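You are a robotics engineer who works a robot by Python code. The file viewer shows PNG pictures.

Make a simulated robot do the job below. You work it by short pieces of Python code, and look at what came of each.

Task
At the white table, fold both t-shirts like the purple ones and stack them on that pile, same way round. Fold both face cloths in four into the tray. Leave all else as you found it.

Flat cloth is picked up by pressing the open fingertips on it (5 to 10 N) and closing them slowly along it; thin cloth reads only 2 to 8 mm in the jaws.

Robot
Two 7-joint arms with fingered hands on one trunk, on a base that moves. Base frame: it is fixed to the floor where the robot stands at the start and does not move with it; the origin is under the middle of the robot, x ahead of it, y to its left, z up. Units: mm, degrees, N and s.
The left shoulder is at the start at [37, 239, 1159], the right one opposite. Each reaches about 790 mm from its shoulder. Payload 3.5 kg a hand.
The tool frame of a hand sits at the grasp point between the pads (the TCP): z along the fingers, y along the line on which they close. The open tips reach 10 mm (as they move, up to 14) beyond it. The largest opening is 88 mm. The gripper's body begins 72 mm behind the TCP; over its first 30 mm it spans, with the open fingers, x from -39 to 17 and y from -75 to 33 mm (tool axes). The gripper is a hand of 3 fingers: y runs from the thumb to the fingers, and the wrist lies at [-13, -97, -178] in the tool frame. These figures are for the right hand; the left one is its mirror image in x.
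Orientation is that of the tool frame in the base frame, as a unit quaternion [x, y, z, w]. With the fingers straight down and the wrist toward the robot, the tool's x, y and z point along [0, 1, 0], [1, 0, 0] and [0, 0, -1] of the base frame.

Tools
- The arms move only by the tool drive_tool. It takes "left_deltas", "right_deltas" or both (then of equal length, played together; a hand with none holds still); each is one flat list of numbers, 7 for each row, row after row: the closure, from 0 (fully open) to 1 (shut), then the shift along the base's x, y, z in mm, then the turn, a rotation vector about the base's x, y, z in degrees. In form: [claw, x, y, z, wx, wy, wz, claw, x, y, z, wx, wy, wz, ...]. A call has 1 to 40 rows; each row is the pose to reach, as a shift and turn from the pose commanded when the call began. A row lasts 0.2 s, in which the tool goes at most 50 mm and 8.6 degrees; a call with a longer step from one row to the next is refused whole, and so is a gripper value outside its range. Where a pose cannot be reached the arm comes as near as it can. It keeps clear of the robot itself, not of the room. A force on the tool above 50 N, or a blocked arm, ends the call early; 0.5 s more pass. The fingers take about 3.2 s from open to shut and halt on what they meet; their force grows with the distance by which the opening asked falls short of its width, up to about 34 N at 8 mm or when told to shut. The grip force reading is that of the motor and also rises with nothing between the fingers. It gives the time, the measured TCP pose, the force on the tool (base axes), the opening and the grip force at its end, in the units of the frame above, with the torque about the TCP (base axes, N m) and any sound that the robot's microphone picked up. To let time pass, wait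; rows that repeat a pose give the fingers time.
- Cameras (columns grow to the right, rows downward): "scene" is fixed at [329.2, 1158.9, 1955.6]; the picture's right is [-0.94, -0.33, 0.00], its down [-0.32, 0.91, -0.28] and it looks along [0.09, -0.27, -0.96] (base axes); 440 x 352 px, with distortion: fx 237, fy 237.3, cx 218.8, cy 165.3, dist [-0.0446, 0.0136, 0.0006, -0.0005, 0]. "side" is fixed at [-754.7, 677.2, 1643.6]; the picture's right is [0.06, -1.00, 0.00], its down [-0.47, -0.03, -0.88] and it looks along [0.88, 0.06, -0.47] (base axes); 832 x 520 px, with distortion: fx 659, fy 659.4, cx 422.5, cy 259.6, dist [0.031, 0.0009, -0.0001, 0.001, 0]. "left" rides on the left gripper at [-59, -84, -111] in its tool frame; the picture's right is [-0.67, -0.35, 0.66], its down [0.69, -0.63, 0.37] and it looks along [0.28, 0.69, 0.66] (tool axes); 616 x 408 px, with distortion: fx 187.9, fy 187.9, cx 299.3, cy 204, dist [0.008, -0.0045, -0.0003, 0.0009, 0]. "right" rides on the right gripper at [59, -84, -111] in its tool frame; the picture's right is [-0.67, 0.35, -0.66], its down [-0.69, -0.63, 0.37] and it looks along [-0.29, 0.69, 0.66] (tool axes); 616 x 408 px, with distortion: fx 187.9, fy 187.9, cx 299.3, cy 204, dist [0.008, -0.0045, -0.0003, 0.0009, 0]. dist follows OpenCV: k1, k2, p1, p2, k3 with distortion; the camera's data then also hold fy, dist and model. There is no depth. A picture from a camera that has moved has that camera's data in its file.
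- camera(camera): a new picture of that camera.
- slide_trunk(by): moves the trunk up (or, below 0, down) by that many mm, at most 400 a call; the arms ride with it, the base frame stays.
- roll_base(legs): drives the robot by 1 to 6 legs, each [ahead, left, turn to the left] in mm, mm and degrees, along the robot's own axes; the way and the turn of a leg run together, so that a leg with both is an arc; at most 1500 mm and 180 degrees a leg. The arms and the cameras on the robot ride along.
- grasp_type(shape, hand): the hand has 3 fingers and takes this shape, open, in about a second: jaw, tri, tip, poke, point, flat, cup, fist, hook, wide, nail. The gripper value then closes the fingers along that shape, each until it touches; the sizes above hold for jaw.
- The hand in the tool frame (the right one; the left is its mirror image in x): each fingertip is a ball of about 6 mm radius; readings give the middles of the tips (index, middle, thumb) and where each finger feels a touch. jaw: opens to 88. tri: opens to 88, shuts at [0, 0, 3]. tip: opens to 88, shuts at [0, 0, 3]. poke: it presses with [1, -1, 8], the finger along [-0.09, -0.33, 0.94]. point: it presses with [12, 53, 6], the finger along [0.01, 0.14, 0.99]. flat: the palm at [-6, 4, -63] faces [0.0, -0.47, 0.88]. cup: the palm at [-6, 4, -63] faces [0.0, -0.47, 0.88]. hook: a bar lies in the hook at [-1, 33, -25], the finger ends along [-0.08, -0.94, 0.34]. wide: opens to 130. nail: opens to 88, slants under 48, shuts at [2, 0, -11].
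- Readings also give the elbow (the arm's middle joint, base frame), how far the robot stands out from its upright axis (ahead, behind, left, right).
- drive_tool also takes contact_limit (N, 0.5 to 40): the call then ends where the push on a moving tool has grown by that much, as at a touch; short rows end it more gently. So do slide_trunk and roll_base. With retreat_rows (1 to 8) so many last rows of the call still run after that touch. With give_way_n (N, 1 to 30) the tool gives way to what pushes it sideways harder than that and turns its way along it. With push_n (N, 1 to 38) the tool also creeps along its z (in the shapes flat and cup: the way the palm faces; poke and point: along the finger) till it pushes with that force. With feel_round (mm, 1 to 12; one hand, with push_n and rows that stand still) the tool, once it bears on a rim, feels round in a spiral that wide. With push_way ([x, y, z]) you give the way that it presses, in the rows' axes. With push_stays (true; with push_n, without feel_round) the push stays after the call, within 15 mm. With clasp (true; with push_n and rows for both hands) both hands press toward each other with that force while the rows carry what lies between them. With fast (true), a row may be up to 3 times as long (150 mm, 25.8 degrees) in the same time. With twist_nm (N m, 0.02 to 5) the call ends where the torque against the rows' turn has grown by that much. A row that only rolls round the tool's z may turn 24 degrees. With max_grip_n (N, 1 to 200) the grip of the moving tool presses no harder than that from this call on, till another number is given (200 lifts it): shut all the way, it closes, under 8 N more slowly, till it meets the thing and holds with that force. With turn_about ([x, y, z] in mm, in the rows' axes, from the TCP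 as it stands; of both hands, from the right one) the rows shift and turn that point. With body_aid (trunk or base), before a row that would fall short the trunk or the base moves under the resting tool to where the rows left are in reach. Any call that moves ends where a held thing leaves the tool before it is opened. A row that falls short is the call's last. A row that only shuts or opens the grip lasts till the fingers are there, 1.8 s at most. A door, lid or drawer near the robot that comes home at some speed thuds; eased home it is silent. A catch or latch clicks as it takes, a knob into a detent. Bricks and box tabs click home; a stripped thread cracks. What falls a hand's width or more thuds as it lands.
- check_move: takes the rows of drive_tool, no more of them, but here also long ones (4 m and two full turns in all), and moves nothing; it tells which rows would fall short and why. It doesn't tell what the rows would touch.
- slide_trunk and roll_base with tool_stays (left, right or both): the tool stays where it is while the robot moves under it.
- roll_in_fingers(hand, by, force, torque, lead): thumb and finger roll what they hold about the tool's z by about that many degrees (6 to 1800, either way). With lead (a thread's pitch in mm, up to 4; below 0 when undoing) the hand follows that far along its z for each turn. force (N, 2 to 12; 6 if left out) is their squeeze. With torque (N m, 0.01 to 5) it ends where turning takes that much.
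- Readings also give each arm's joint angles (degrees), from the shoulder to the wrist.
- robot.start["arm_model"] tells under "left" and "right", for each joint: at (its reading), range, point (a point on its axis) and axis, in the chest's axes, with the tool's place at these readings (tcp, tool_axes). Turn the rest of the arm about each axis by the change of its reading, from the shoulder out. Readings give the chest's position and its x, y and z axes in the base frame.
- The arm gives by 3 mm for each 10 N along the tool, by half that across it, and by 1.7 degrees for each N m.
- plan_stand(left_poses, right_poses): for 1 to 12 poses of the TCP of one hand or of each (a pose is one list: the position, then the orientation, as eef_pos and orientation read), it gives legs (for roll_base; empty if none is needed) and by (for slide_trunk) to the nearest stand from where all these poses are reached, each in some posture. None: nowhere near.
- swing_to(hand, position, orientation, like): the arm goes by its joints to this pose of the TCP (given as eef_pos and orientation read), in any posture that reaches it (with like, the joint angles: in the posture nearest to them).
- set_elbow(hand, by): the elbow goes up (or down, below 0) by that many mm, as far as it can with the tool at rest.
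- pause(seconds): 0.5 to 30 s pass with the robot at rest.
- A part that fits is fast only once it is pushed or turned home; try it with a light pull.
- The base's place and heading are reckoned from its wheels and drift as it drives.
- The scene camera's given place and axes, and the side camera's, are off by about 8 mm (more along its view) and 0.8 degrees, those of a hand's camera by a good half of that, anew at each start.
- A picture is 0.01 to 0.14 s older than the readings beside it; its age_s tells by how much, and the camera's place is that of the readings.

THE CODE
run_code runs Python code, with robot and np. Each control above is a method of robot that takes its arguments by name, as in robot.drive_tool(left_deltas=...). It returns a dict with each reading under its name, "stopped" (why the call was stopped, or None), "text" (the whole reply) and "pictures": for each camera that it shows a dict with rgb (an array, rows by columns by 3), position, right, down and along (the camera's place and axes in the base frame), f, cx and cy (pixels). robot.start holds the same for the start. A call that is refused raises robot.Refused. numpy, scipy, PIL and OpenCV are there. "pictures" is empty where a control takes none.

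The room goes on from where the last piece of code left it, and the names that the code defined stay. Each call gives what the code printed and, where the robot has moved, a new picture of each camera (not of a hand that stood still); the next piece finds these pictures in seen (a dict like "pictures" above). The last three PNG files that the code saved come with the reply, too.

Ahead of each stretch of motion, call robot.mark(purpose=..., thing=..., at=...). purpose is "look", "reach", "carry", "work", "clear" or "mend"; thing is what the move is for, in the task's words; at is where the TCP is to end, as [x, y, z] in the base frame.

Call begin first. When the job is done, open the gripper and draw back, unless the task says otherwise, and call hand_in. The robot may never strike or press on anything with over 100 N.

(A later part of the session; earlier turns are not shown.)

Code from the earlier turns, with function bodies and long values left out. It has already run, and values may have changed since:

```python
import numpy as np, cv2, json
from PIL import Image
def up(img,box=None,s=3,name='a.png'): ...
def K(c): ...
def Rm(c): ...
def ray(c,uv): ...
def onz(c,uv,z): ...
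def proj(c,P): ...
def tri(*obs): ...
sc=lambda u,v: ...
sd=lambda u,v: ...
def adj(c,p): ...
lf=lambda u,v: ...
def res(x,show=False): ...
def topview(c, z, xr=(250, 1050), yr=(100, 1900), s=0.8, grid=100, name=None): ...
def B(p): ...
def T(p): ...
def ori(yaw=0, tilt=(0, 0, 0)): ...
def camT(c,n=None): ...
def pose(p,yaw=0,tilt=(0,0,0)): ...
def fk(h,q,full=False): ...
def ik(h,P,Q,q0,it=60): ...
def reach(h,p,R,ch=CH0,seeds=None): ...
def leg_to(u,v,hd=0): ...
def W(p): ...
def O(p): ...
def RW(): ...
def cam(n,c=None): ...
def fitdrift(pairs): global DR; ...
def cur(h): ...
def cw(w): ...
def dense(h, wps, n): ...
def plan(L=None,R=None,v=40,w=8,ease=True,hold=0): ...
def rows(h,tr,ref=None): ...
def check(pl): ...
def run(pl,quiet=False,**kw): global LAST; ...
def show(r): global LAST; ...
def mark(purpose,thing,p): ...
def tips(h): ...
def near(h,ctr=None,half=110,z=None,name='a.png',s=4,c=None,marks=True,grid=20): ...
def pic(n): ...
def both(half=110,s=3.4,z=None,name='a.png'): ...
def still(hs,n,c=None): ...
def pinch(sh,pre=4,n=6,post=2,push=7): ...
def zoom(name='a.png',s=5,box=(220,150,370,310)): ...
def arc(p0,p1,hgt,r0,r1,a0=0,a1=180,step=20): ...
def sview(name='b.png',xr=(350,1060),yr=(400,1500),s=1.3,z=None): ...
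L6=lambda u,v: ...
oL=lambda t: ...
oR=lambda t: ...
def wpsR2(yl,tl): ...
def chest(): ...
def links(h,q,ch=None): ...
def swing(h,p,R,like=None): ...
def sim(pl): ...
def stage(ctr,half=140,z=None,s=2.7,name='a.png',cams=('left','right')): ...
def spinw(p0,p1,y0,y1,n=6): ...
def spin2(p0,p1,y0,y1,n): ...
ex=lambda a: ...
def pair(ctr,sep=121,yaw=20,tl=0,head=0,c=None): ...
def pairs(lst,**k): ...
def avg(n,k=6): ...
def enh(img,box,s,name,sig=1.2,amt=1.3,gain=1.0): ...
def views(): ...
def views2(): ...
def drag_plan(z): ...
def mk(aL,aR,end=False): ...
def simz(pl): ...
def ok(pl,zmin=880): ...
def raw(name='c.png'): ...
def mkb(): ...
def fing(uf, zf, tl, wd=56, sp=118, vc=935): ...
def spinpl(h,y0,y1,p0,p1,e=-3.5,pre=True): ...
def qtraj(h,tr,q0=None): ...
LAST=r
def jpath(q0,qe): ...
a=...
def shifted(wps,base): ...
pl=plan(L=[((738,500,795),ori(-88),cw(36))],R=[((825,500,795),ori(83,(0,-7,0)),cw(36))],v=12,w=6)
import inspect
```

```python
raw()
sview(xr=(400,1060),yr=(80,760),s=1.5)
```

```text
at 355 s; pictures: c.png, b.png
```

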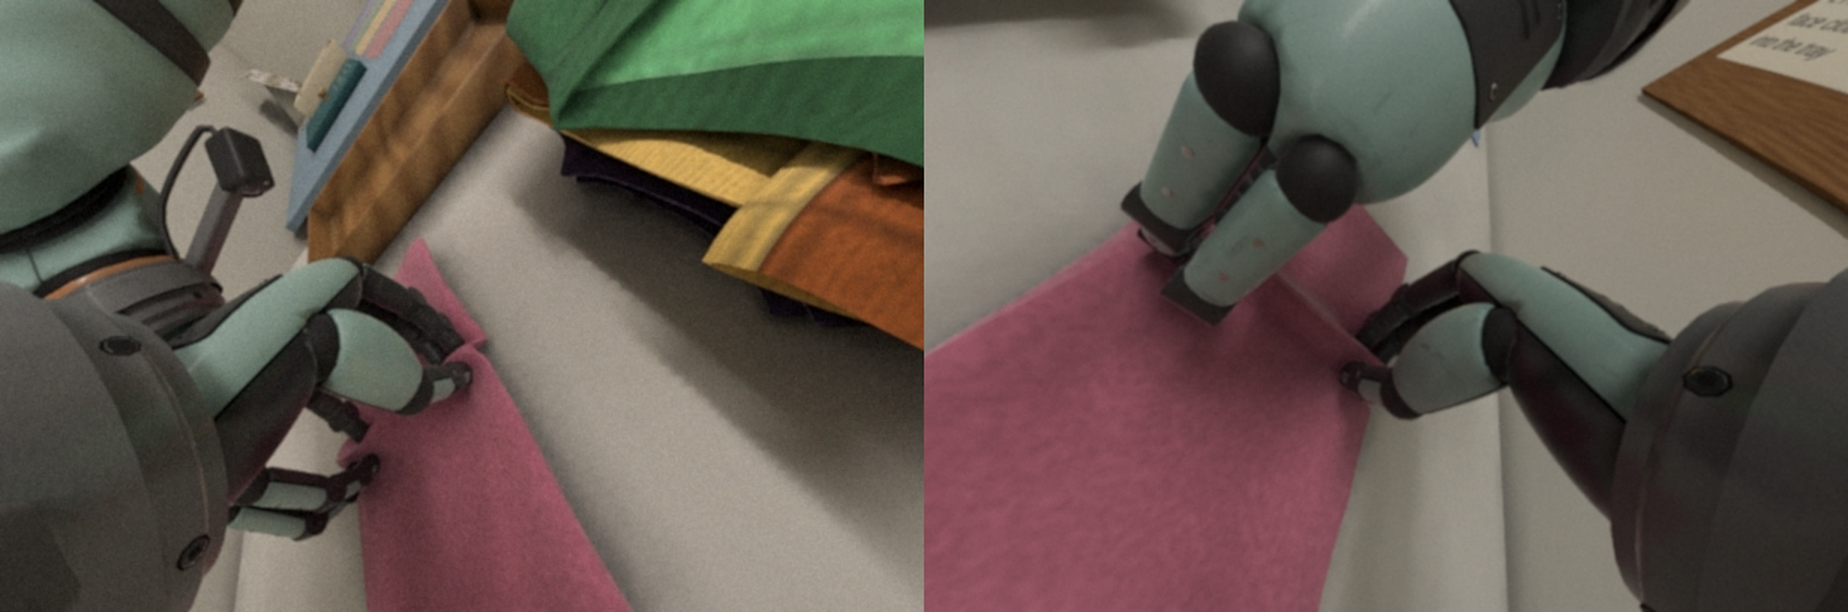

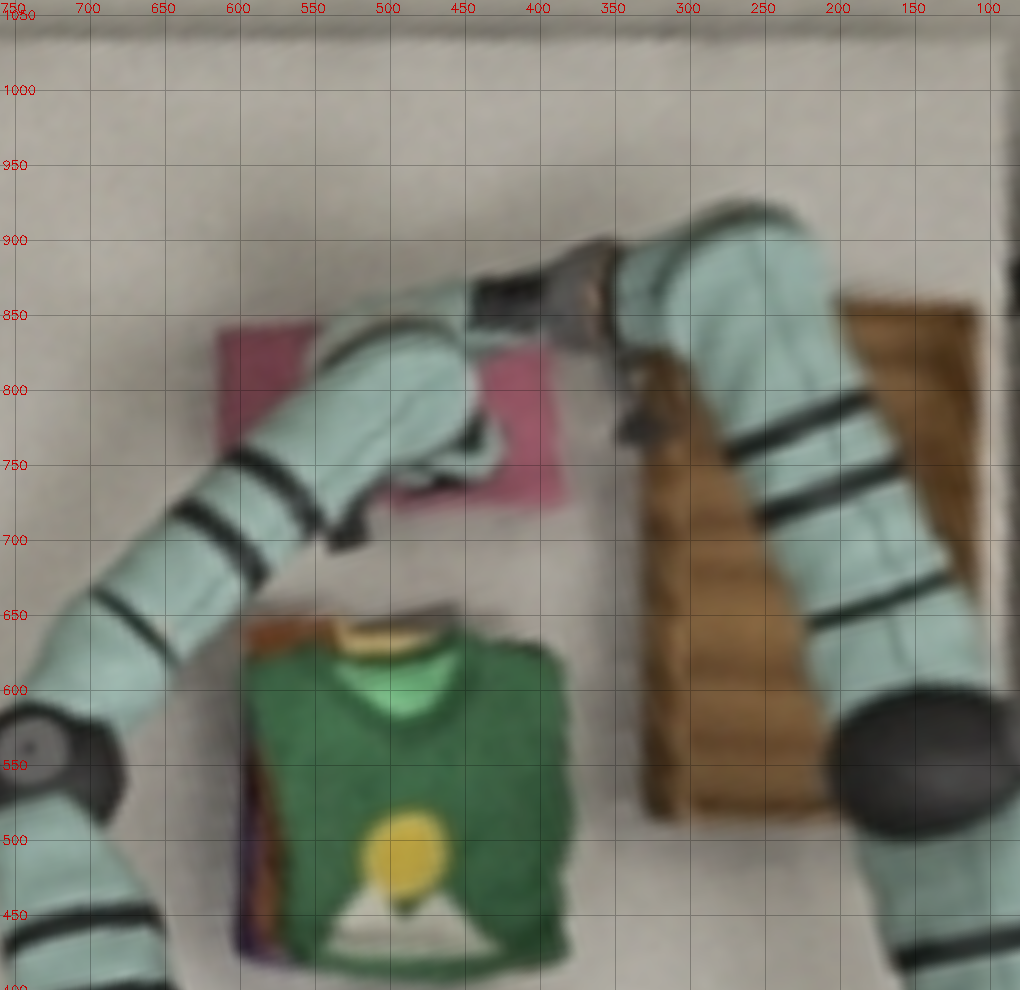

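```python
L=[((738,500,815),ori(-88),1),((735,500,880),ori(-88),1),((720,500,965),ori(-88,(0,-3,0)),1)]
R=[((826,500,813),ori(83,(0,-7,0)),1),((823,500,879),ori(83,(0,-7,0)),1),((808,500,964),ori(83,(0,-7,0)),1)]
pl=plan(L=L,R=R,v=22)
if ok(pl,900):
    mark('work','pink face cloth',(764,500,965))
    run(pl); raw()
```

```text
9 rows in reach
{'left': (953, 0, 75, [92.0, 36.0, -43.0, 75.0, 123.0, -97.0, -3.0]), 'right': (1007, 0, 40, [102.0, 22.0, -40.0, 40.0, 115.0, -95.0, -23.0])}
t 358.2 stopped None
left uvz [720.  500.  962.6] yaw -88 zdir [0.05, 0.0, -1.0] w 10.0 gf 11.9 F [0.6, 0.9, 2.4] elb [ 539.6  797.4 1036. ] q [92, 36, -43, 76, 123, -97, -2]
right uvz [805.9 498.5 960.7] yaw 83 zdir [0.12, -0.0, -0.99] w 11.4 gf 11.6 F [0.1, 0.0, 0.0] elb [ 538.3  272.1 1057. ] q [100, 23, -38, 44, 114, -96, -21]
base uv [127.1 504.4] head -1.2 chest [ 182.6  503.6 1053.2] [-138.0, 317.0]
  | left joints allow a turn about the tool's z of: [50.0, -120.0] | right joints allow a turn about the tool's z of: [80.0, -10.0] | stops so far: 1
at 359 s; pictures: scene, right, left, side, c.png
```

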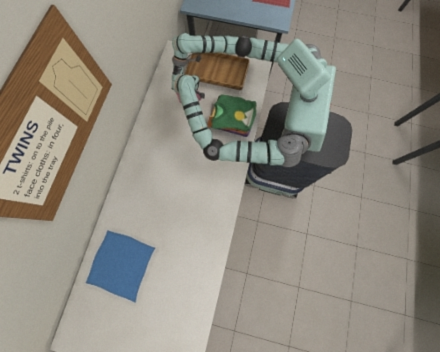

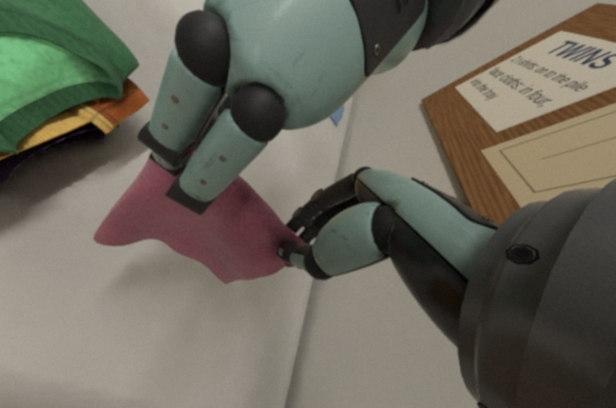

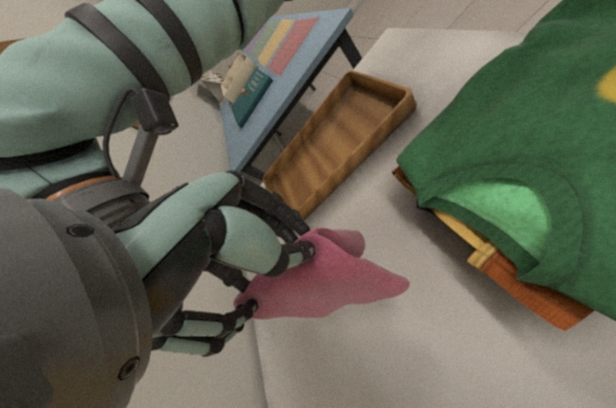

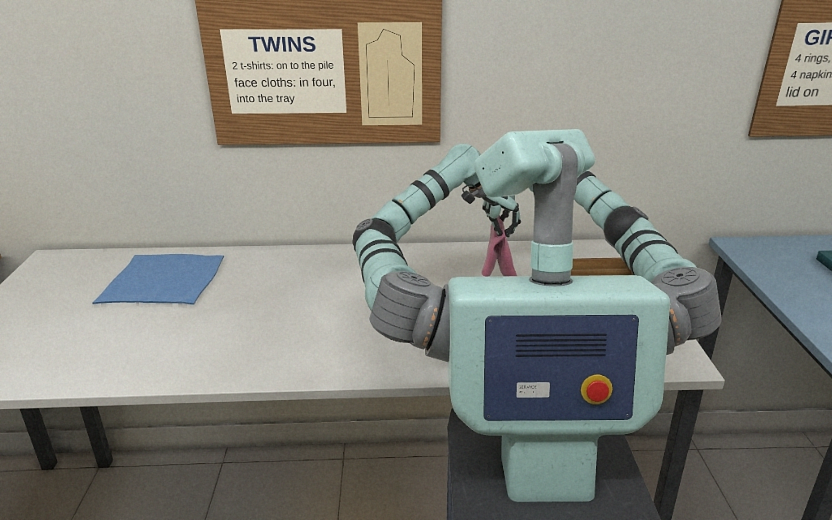

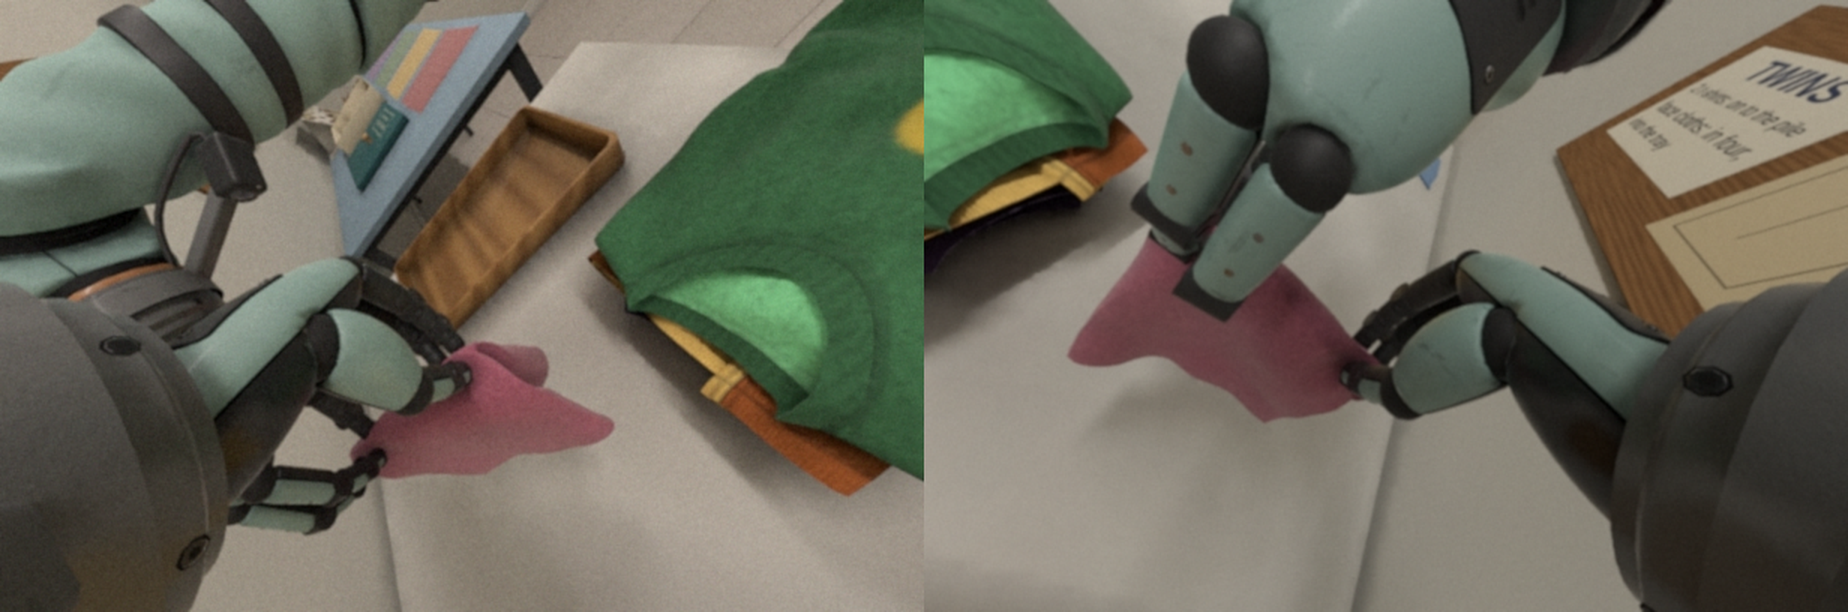

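```python
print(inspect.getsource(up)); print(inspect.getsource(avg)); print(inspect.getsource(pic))
c=avg('side',6) if 'n' in str(inspect.signature(avg)) else pic('side')
a=np.array(up(c['rgb'],(455,180,545,290),8,'tmp.jpg'))
Image.fromarray(a).save('a.png')
l=np.array(up(pic('left')['rgb'],(220,200,430,340),5,'tmp.jpg')); r_=np.array(up(pic('right')['rgb'],(85,150,315,290),5,'tmp.jpg'))
Image.fromarray(np.hstack([l,r_])).save('b.png')
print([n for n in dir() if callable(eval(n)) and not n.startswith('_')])
```

```text
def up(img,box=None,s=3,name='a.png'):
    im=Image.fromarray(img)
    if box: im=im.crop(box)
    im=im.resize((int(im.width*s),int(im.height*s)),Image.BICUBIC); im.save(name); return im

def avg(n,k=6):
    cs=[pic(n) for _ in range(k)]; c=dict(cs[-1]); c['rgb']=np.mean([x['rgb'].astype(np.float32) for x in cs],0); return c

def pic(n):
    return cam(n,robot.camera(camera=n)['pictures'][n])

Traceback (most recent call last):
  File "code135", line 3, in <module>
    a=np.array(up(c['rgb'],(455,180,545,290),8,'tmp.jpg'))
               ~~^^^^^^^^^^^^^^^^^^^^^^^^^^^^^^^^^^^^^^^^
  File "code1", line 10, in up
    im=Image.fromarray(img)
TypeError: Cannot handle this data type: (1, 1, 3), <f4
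at 359 s; pictures: none, as the robot has not moved
```

```python
a=np.array(up(c['rgb'].astype(np.uint8),(455,180,545,290),8,'tmp.jpg'))
Image.fromarray(a).save('a.png')
l=np.array(up(pic('left')['rgb'],(220,200,430,340),4,'tmp.jpg')); r_=np.array(up(pic('right')['rgb'],(85,150,315,290),4,'tmp.jpg'))
Image.fromarray(np.hstack([l,r_])).save('b.png')
import types
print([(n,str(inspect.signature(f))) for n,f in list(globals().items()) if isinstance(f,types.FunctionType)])
```

```text
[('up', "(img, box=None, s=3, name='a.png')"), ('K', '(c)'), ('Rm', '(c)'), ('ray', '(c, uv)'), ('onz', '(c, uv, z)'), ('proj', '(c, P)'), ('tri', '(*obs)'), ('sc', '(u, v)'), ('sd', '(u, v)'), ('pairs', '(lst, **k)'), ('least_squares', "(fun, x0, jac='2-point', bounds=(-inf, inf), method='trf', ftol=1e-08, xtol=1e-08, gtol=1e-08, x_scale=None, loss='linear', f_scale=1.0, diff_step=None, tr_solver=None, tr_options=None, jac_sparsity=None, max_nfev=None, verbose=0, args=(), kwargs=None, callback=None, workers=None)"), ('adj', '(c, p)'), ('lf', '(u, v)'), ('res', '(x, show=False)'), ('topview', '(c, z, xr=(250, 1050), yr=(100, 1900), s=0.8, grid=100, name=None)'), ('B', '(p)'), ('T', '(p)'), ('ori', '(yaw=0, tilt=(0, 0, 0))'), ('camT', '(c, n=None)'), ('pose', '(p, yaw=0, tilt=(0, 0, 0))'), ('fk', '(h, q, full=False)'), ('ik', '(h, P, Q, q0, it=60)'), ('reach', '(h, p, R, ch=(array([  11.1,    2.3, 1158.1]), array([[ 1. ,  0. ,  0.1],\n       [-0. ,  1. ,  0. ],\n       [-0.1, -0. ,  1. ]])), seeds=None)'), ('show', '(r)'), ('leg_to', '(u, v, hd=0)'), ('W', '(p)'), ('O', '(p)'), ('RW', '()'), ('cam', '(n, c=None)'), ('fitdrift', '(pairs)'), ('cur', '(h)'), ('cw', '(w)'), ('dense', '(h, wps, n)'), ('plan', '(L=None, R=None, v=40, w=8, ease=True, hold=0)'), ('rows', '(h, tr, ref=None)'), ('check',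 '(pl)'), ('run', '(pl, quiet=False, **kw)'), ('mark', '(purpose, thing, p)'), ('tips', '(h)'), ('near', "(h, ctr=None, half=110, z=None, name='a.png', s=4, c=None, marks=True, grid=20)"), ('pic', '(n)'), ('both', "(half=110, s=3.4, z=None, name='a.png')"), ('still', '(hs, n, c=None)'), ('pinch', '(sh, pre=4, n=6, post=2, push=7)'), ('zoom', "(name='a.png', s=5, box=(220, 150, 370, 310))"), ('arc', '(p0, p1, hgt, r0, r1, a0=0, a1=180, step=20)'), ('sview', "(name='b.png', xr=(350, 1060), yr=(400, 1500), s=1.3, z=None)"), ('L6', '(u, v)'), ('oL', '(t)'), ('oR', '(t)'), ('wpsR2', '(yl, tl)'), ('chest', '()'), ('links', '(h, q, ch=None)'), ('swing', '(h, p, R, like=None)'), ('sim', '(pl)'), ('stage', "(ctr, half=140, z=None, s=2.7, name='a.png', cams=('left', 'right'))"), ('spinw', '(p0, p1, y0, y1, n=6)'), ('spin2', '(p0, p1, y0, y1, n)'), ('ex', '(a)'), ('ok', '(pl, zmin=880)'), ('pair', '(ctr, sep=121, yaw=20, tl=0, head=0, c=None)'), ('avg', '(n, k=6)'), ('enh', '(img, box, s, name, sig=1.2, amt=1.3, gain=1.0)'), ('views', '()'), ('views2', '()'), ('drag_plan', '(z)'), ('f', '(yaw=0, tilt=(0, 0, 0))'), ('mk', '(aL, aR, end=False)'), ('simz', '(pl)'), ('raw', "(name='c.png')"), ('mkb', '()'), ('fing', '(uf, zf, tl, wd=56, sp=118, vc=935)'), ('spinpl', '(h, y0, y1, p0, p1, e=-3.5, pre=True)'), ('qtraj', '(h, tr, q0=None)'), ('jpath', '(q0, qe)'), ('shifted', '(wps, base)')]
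at 359 s; pictures: a.png, b.png
```

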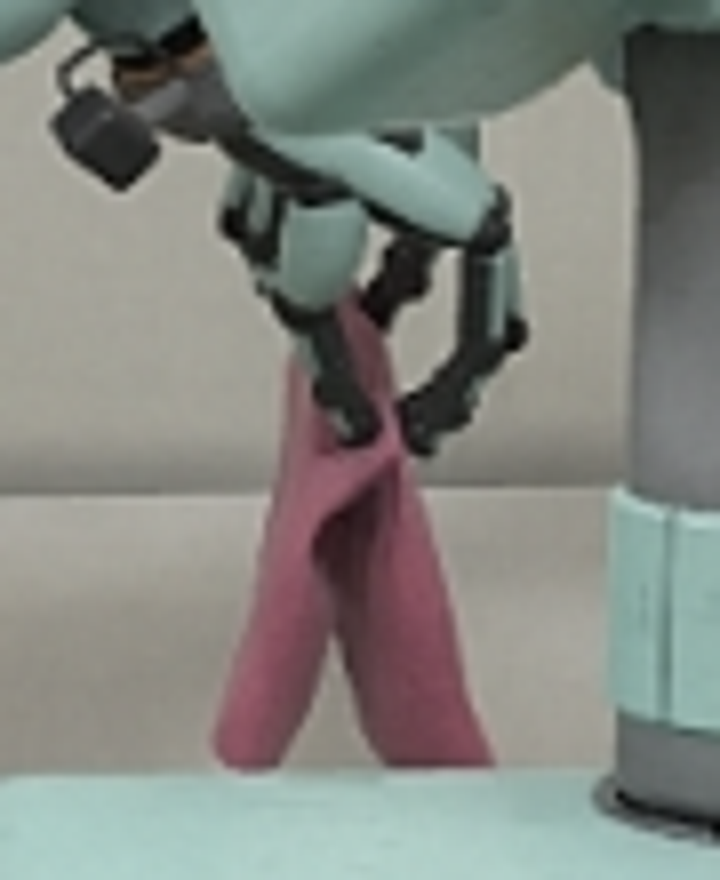

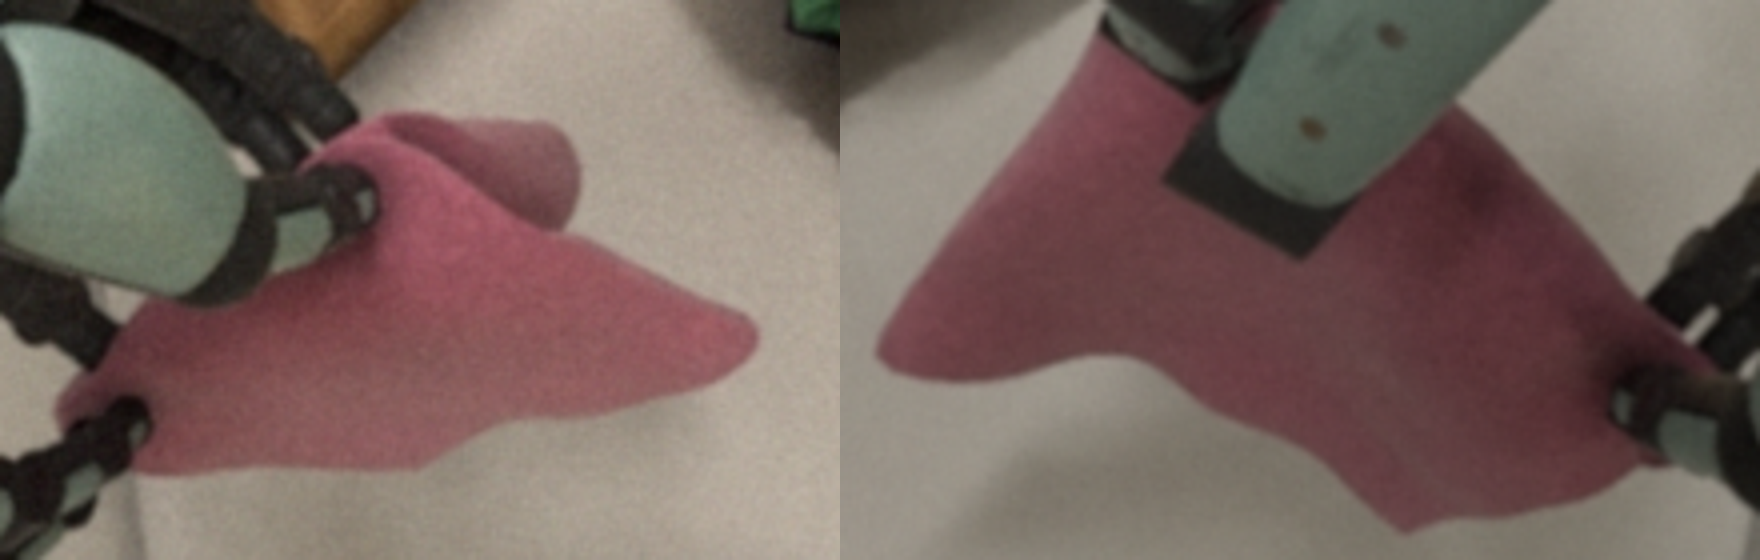

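```python
print([j['range'] for j in robot.start['arm_model']['left']['joints']] if 'joints' in robot.start['arm_model']['left'] else robot.start['arm_model']['left'])
print([l for l in LAST['text'].split('\n') if 'stands' in l])
path=[(390,940),(380,915),(340,905),(290,897),(245,880),(212,855),(195,825),(190,806)]
def tray_wps(uL,uR,path,oL_=None,oR_=None):
    return [((uL,v,z),oL_ or ori(-88,(0,-3,0)),1) for v,z in path],[((uR,v,z-1),oR_ or ori(83,(0,-7,0)),1) for v,z in path]
for base in [(135,394),(135,300),(145,250)]:
  for dz in (0,60):
    L,R=tray_wps(710,797,[(v,z-dz) for v,z in path])
    for h,w in(('left',L),('right',R)):
        w=shifted(w,base); q=np.array(LAST[h+'_joint angles'],float); ch=chest(); out=[]
        for p,Rr,c_ in w:
            q,e=reach(h,p,Rr,ch,[q]); pts=links(h,q,ch)[0]; out.append((round(e),(pts[3]-(p-np.array([710 if h=='left' else 797,0,0]))*[1,0,0]+[0,base[1]-504,dz]).round().tolist()))
        print(base,dz,h,out[0],out[-1],max(o[0] for o in out),q.round())
```

```text
{'at': [-36.62, 65.74, 55.64, 130.99, 103.92, -85.22, 37.77], 'range': [[-66.0, 170.0], [-23.0, 147.0], [-147.0, 147.0], [2.0, 144.0], [-164.0, 164.0], [-164.0, 164.0], [-172.0, 172.0]], 'point': [[37.5, 170.7, 1.3], [25.6, 237.0, 5.2], [-10.0, 315.9, -20.6], [-69.5, 513.7, -71.6], [17.9, 522.1, -32.8], [188.7, 480.3, 50.1], [227.3, 480.5, 10.9]], 'axis': [[0.0008, -0.9548, -0.2974], [0.8037, 0.1776, -0.5679], [0.3945, -0.8735, 0.2852], [0.412, -0.1092, -0.9046], [-0.8787, 0.2149, -0.4262], [-0.7278, -0.6855, -0.0185], [-0.702, -0.0035, 0.7121]], 'slides': [False, False, False, False, False, False, False], 'tcp': [308.2, 468.4, -113.4], 'tool_axes': [[-0.0015, 1.0, 0.0035], [0.9912, 0.001, 0.1321], [0.1321, 0.0036, -0.9912]]}
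['stands out: [710.0, 250.0, 380.0, 300.0]']
(135, 394) 0 left (0, [545.0, 700.0, 1016.0]) (0, [523.0, 506.0, 981.0]) 0 [ 92.   0. -50.  41.  98. -73. -19.]
(135, 394) 0 right (0, [548.0, 141.0, 1029.0]) (0, [498.0, 26.0, 949.0]) 0 [ 71.  41. -31.  59. 116. -93. -40.]
(135, 394) 60 left (0, [537.0, 703.0, 1038.0]) (0, [508.0, 489.0, 1020.0]) 0 [ 89.  -5. -49.  31.  95. -66. -30.]
(135, 394) 60 right (0, [542.0, 137.0, 1055.0]) (0, [494.0, 38.0, 986.0]) 0 [ 68.  37. -32.  53. 112. -87. -49.]
(135, 300) 0 left (0, [518.0, 673.0, 1012.0]) (0, [537.0, 515.0, 948.0]) 0 [ 82.  18. -49.  67.  99. -79. -11.]
(135, 300) 0 right (0, [540.0, 138.0, 1059.0]) (0, [516.0, -25.0, 947.0]) 0 [ 75.  33. -36.  60. 109. -87. -33.]
(135, 300) 60 left (0, [509.0, 675.0, 1036.0]) (0, [523.0, 506.0, 978.0]) 0 [ 77.  14. -49.  62.  94. -74. -18.]
(135, 300) 60 right (0, [539.0, 133.0, 1083.0]) (0, [509.0, -13.0, 984.0]) 0 [ 72.  30. -37.  54. 106. -81. -41.]
(145, 250) 0 left (0, [505.0, 659.0, 1012.0]) (0, [541.0, 515.0, 936.0]) 0 [ 77.  26. -47.  79. 101. -82.  -8.]
(145, 250) 0 right (1, [522.0, 157.0, 1091.0]) (0, [531.0, -54.0, 947.0]) 1 [ 77.  30. -40.  62. 105. -83. -28.]
(145, 250) 60 left (0, [495.0, 661.0, 1037.0]) (0, [526.0, 507.0, 964.0]) 0 [ 71.  22. -48.  74.  95. -77. -16.]
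(145, 250) 60 right (0, [530.0, 143.0, 1109.0]) (0, [522.0, -43.0, 981.0]) 0 [ 73.  26. -40.  57. 102. -77. -36.]
at 359 s; pictures: none, as the robot has not moved
```

```python
mark('carry','pink face cloth',(775,388,962))
r=robot.roll_base(legs=[leg_to(138,392,0)]); show(r)
cl,cr,cs=pic('left'),pic('right'),pic('scene')
ims=[np.array(topview(c_,820,xr=(480,900),yr=(80,480),s=1.6,grid=50,name='tmp.jpg')) for c_ in (cl,cr,cs)]
Image.fromarray(np.hstack(ims)).save('b.png'); raw()
```

```text
t 361.3 stopped None
left uvz [712.3 381.  962.6] yaw -88 zdir [0.05, 0.0, -1.0] w 10.0 gf 12.0 F [-0.2, 1.2, 0.8] elb [ 534.2  679.1 1036. ] q [92, 36, -43, 76, 123, -97, -2]
right uvz [798.  378.4 960.7] yaw 83 zdir [0.12, -0.0, -0.99] w 11.4 gf 11.9 F [-0.6, 1.3, 0.8] elb [ 528.8  153.4 1056. ] q [100, 23, -38, 44, 114, -96, -20]
base uv [120.  391.2] head -1.6 chest [ 174.9  388.1 1053.2] [-138.0, 317.0]
  | stops so far: 1
at 363 s; pictures: scene, right, left, side, b.png, c.png
```

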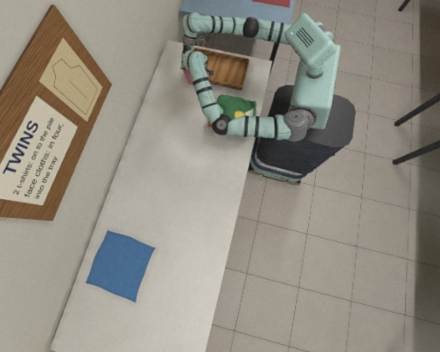

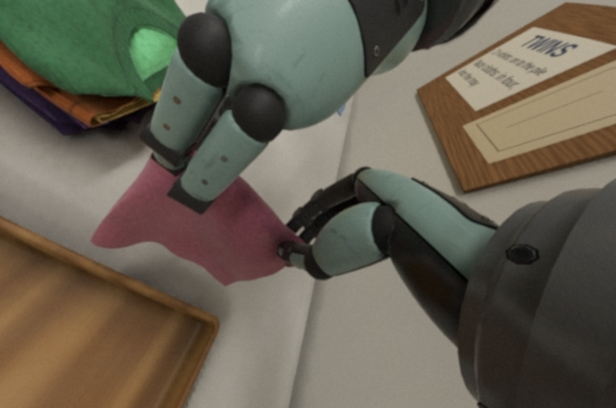

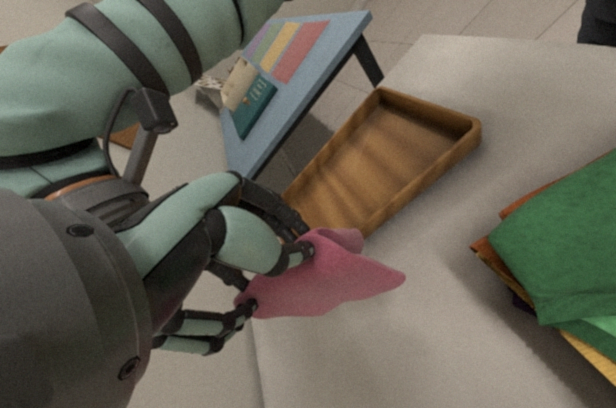

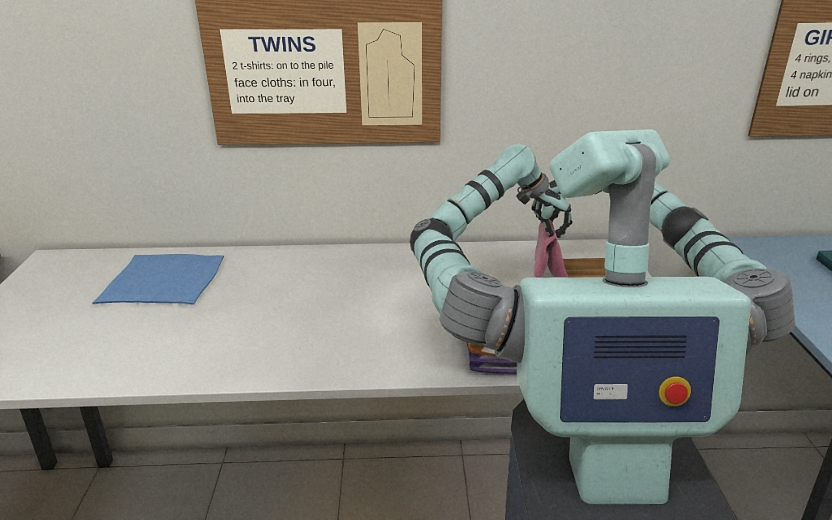

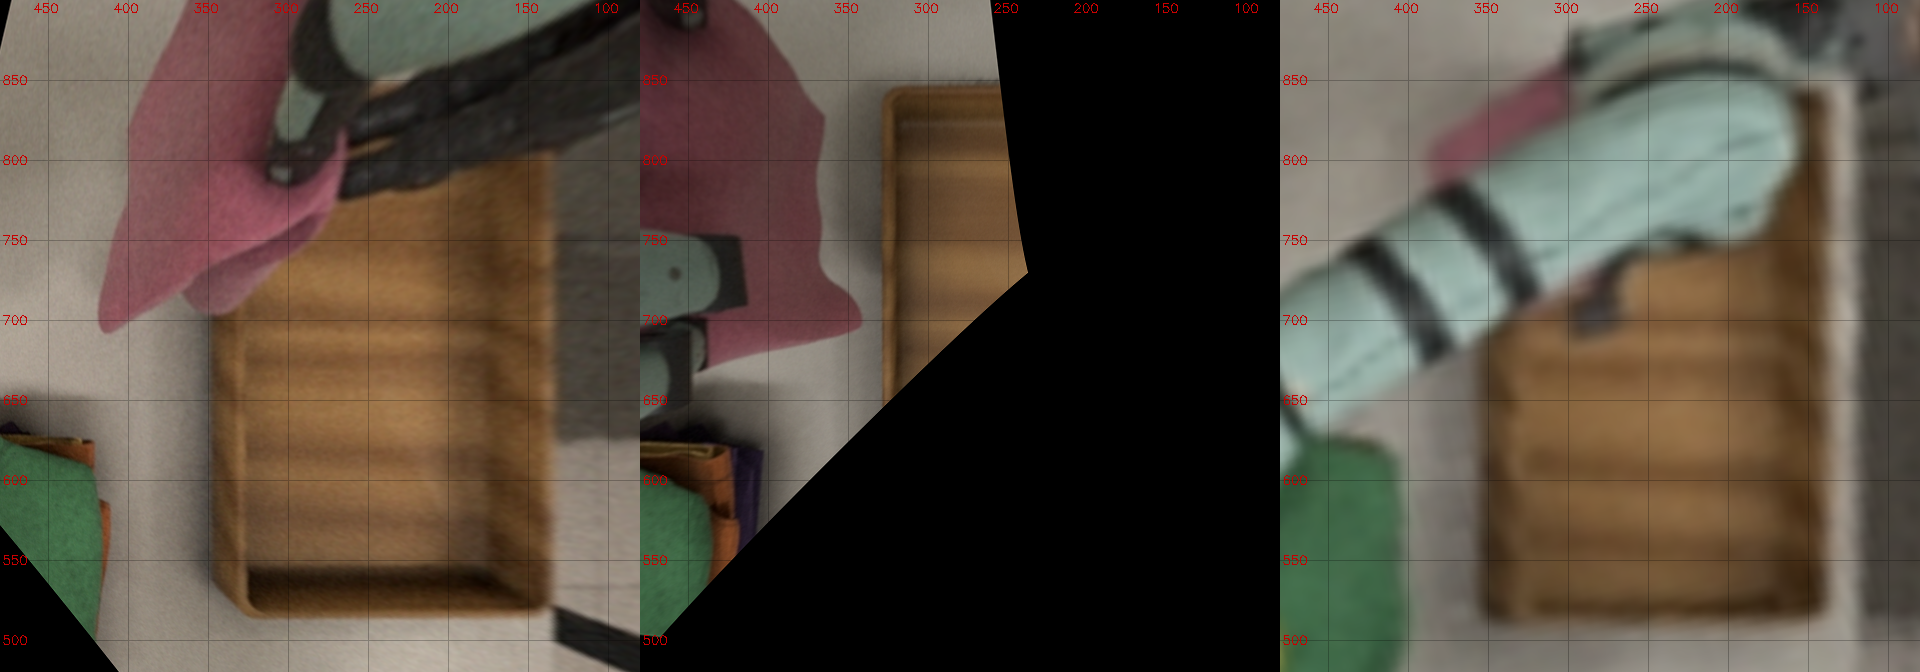

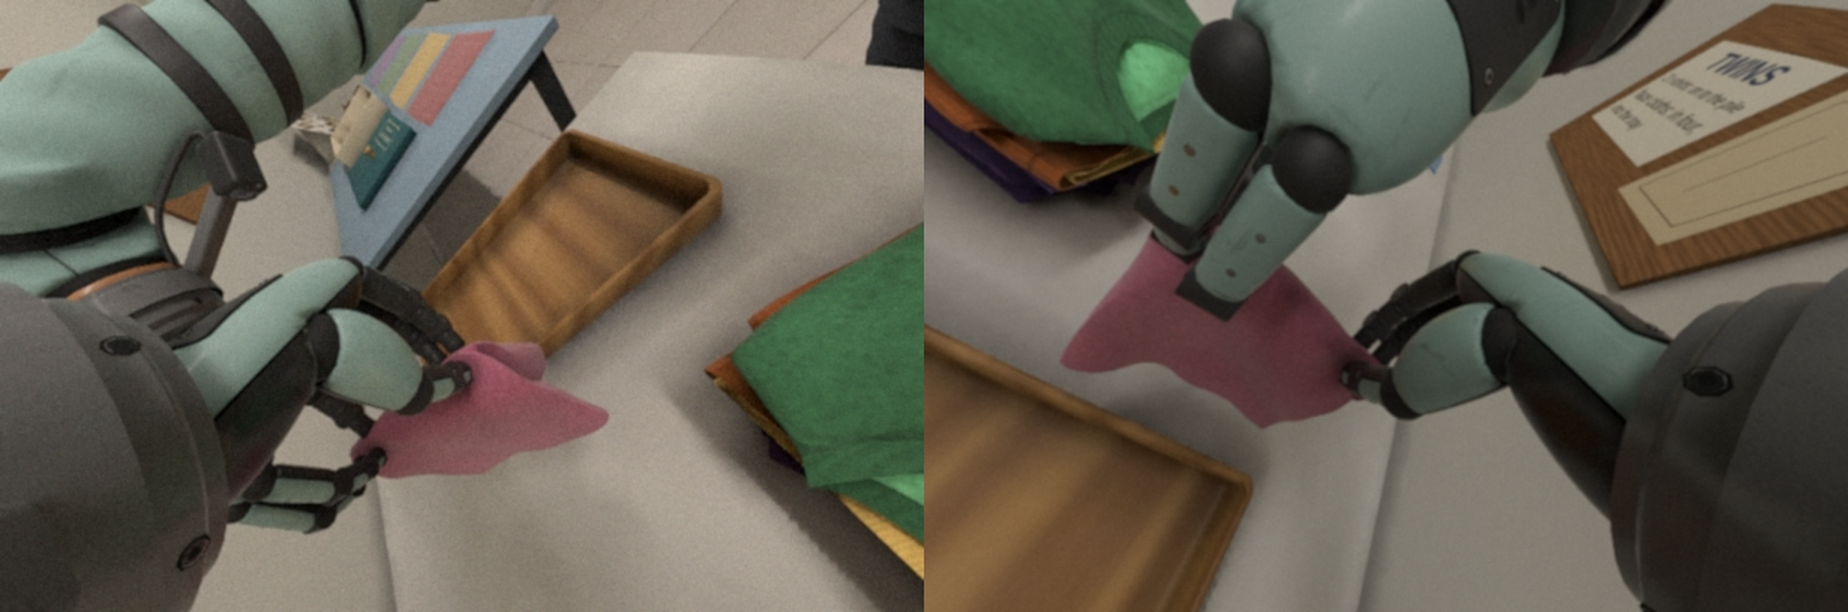

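```python
path=[(387,940),(385,920),(365,909),(330,905),(290,899),(255,887)]
path2=[(222,864),(200,835),(190,815),(188,805)]
def tw(path): 
    return [((711,v,z),ori(-88,(0,-3,0)),1) for v,z in path],[((798,v-2,z-1),ori(83,(0,-7,0)),1) for v,z in path]
L,R=tw(path+path2); plA=plan(L=L,R=R,v=22); good=ok(plA,960)
L,R=tw(path); pl=plan(L=L,R=R,v=22)
if good and ok(pl,960):
    mark('carry','pink face cloth',(755,255,887))
    run(pl); raw()
```

```text
15 rows in reach
{'left': (992, 0, 78, [95.0, -2.0, -48.0, 32.0, 101.0, -72.0, -25.0]), 'right': (959, 0, 55, [75.0, 38.0, -31.0, 50.0, 115.0, -94.0, -44.0])}
at 363 s; pictures: scene, side
```

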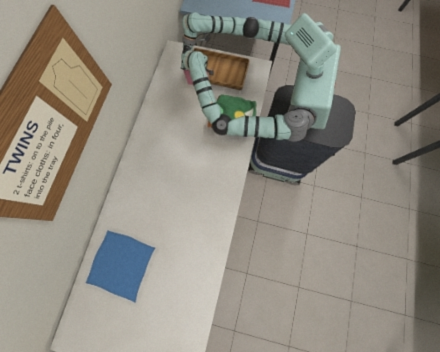

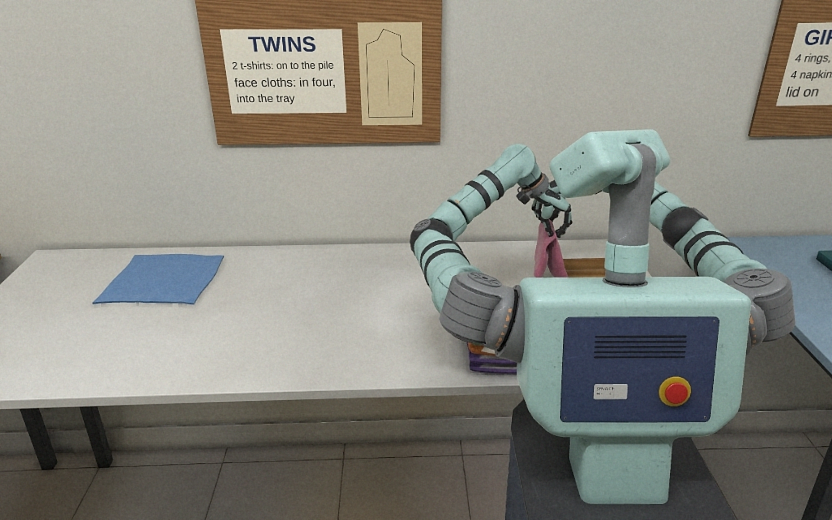

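```python
if ok(pl,900):
    mark('carry','pink face cloth',(755,255,887))
    run(pl); raw()
```

```text
10 rows in reach
{'left': (1000, 0, 78, [93.0, 16.0, -48.0, 59.0, 107.0, -84.0, -8.0]), 'right': (996, 0, 55, [84.0, 36.0, -34.0, 55.0, 117.0, -97.0, -30.0])}
t 365.9 stopped None
left uvz [710.9 254.2 886.9] yaw -88 zdir [0.05, -0.0, -1.0] w 10.0 gf 12.0 F [0.5, 1.1, 2.2] elb [ 532.4  573.5 1007. ] q [94, 16, -48, 60, 107, -84, -8]
right uvz [798.1 253.  885.5] yaw 83 zdir [0.12, -0.0, -0.99] w 11.4 gf 12.3 F [0.9, 2.1, -0.2] elb [508.9  63.2 996. ] q [84, 36, -33, 56, 116, -97, -29]
base uv [120.  391.4] head -1.6 chest [ 175.   387.  1053.2] [-138.0, 317.0]
  | left joints allow a turn about the tool's z of: [20.0, -110.0] | right joints allow a turn about the tool's z of: [80.0, -20.0] | stops so far: 1
at 366 s; pictures: scene, right, left, side, c.png
```

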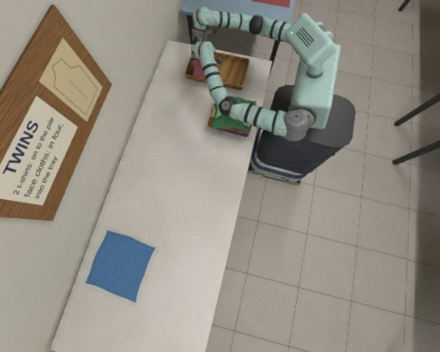

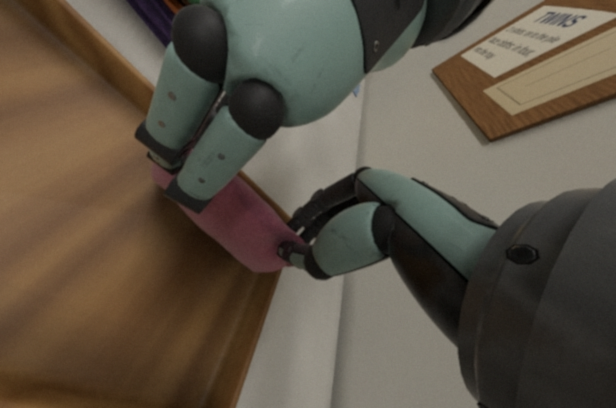

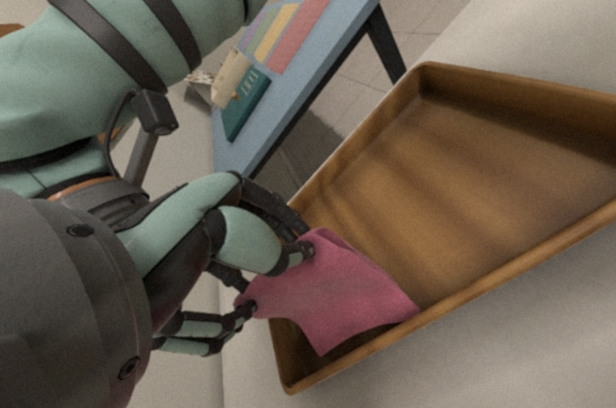

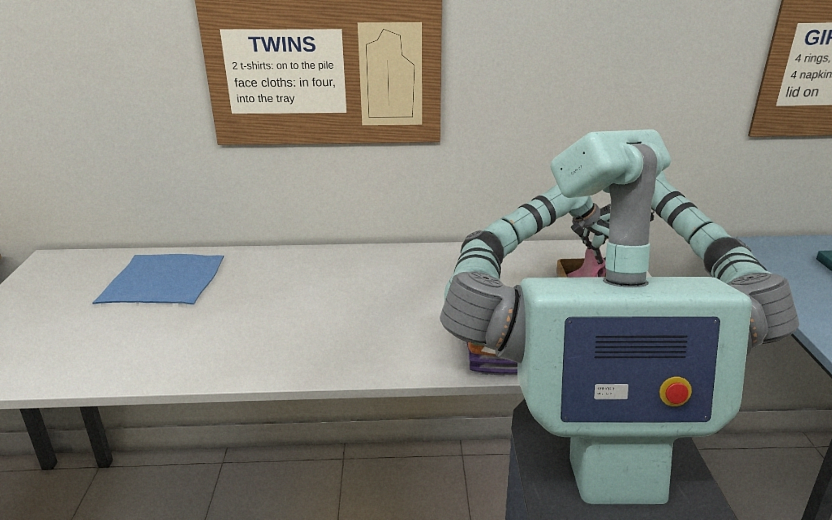

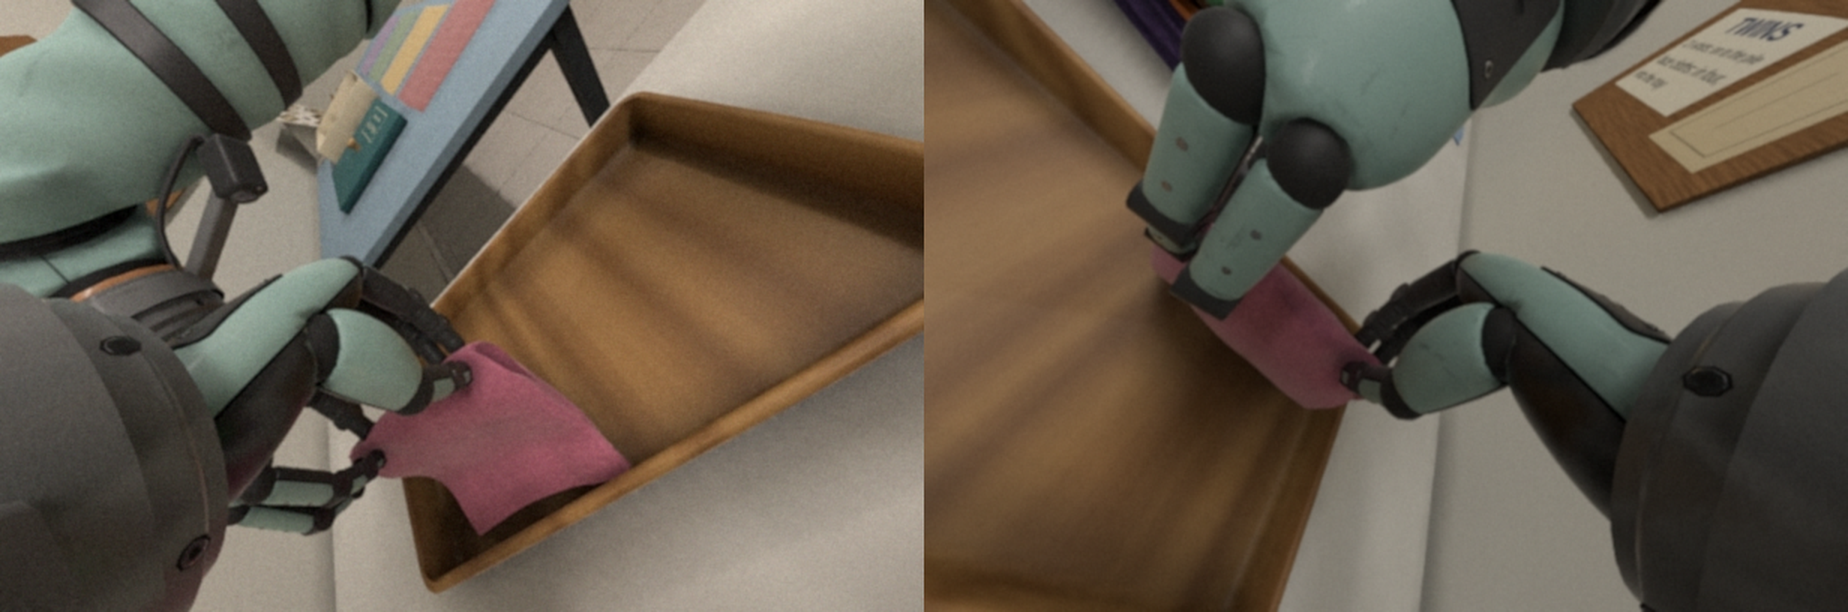

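```python
cl,cr=avg('left',3),avg('right',3)
for c_ in (cl,cr): c_['rgb']=np.clip(c_['rgb']*1.25,0,255).astype(np.uint8)
ims=[np.array(topview(c_,z,xr=(500,880),yr=(110,380),s=2.2,grid=20,name='tmp.jpg')) for c_,z in ((cl,820),(cl,787),(cr,820))]
Image.fromarray(np.hstack(ims)).save('b.png')
l=np.array(up(cl['rgb'],(220,200,450,400),4,'tmp.jpg')); r_=np.array(up(cr['rgb'],(120,130,330,330),4,'tmp.jpg'))
Image.fromarray(np.hstack([l,r_])).save('a.png')
```

```text
at 366 s; pictures: b.png, a.png
```

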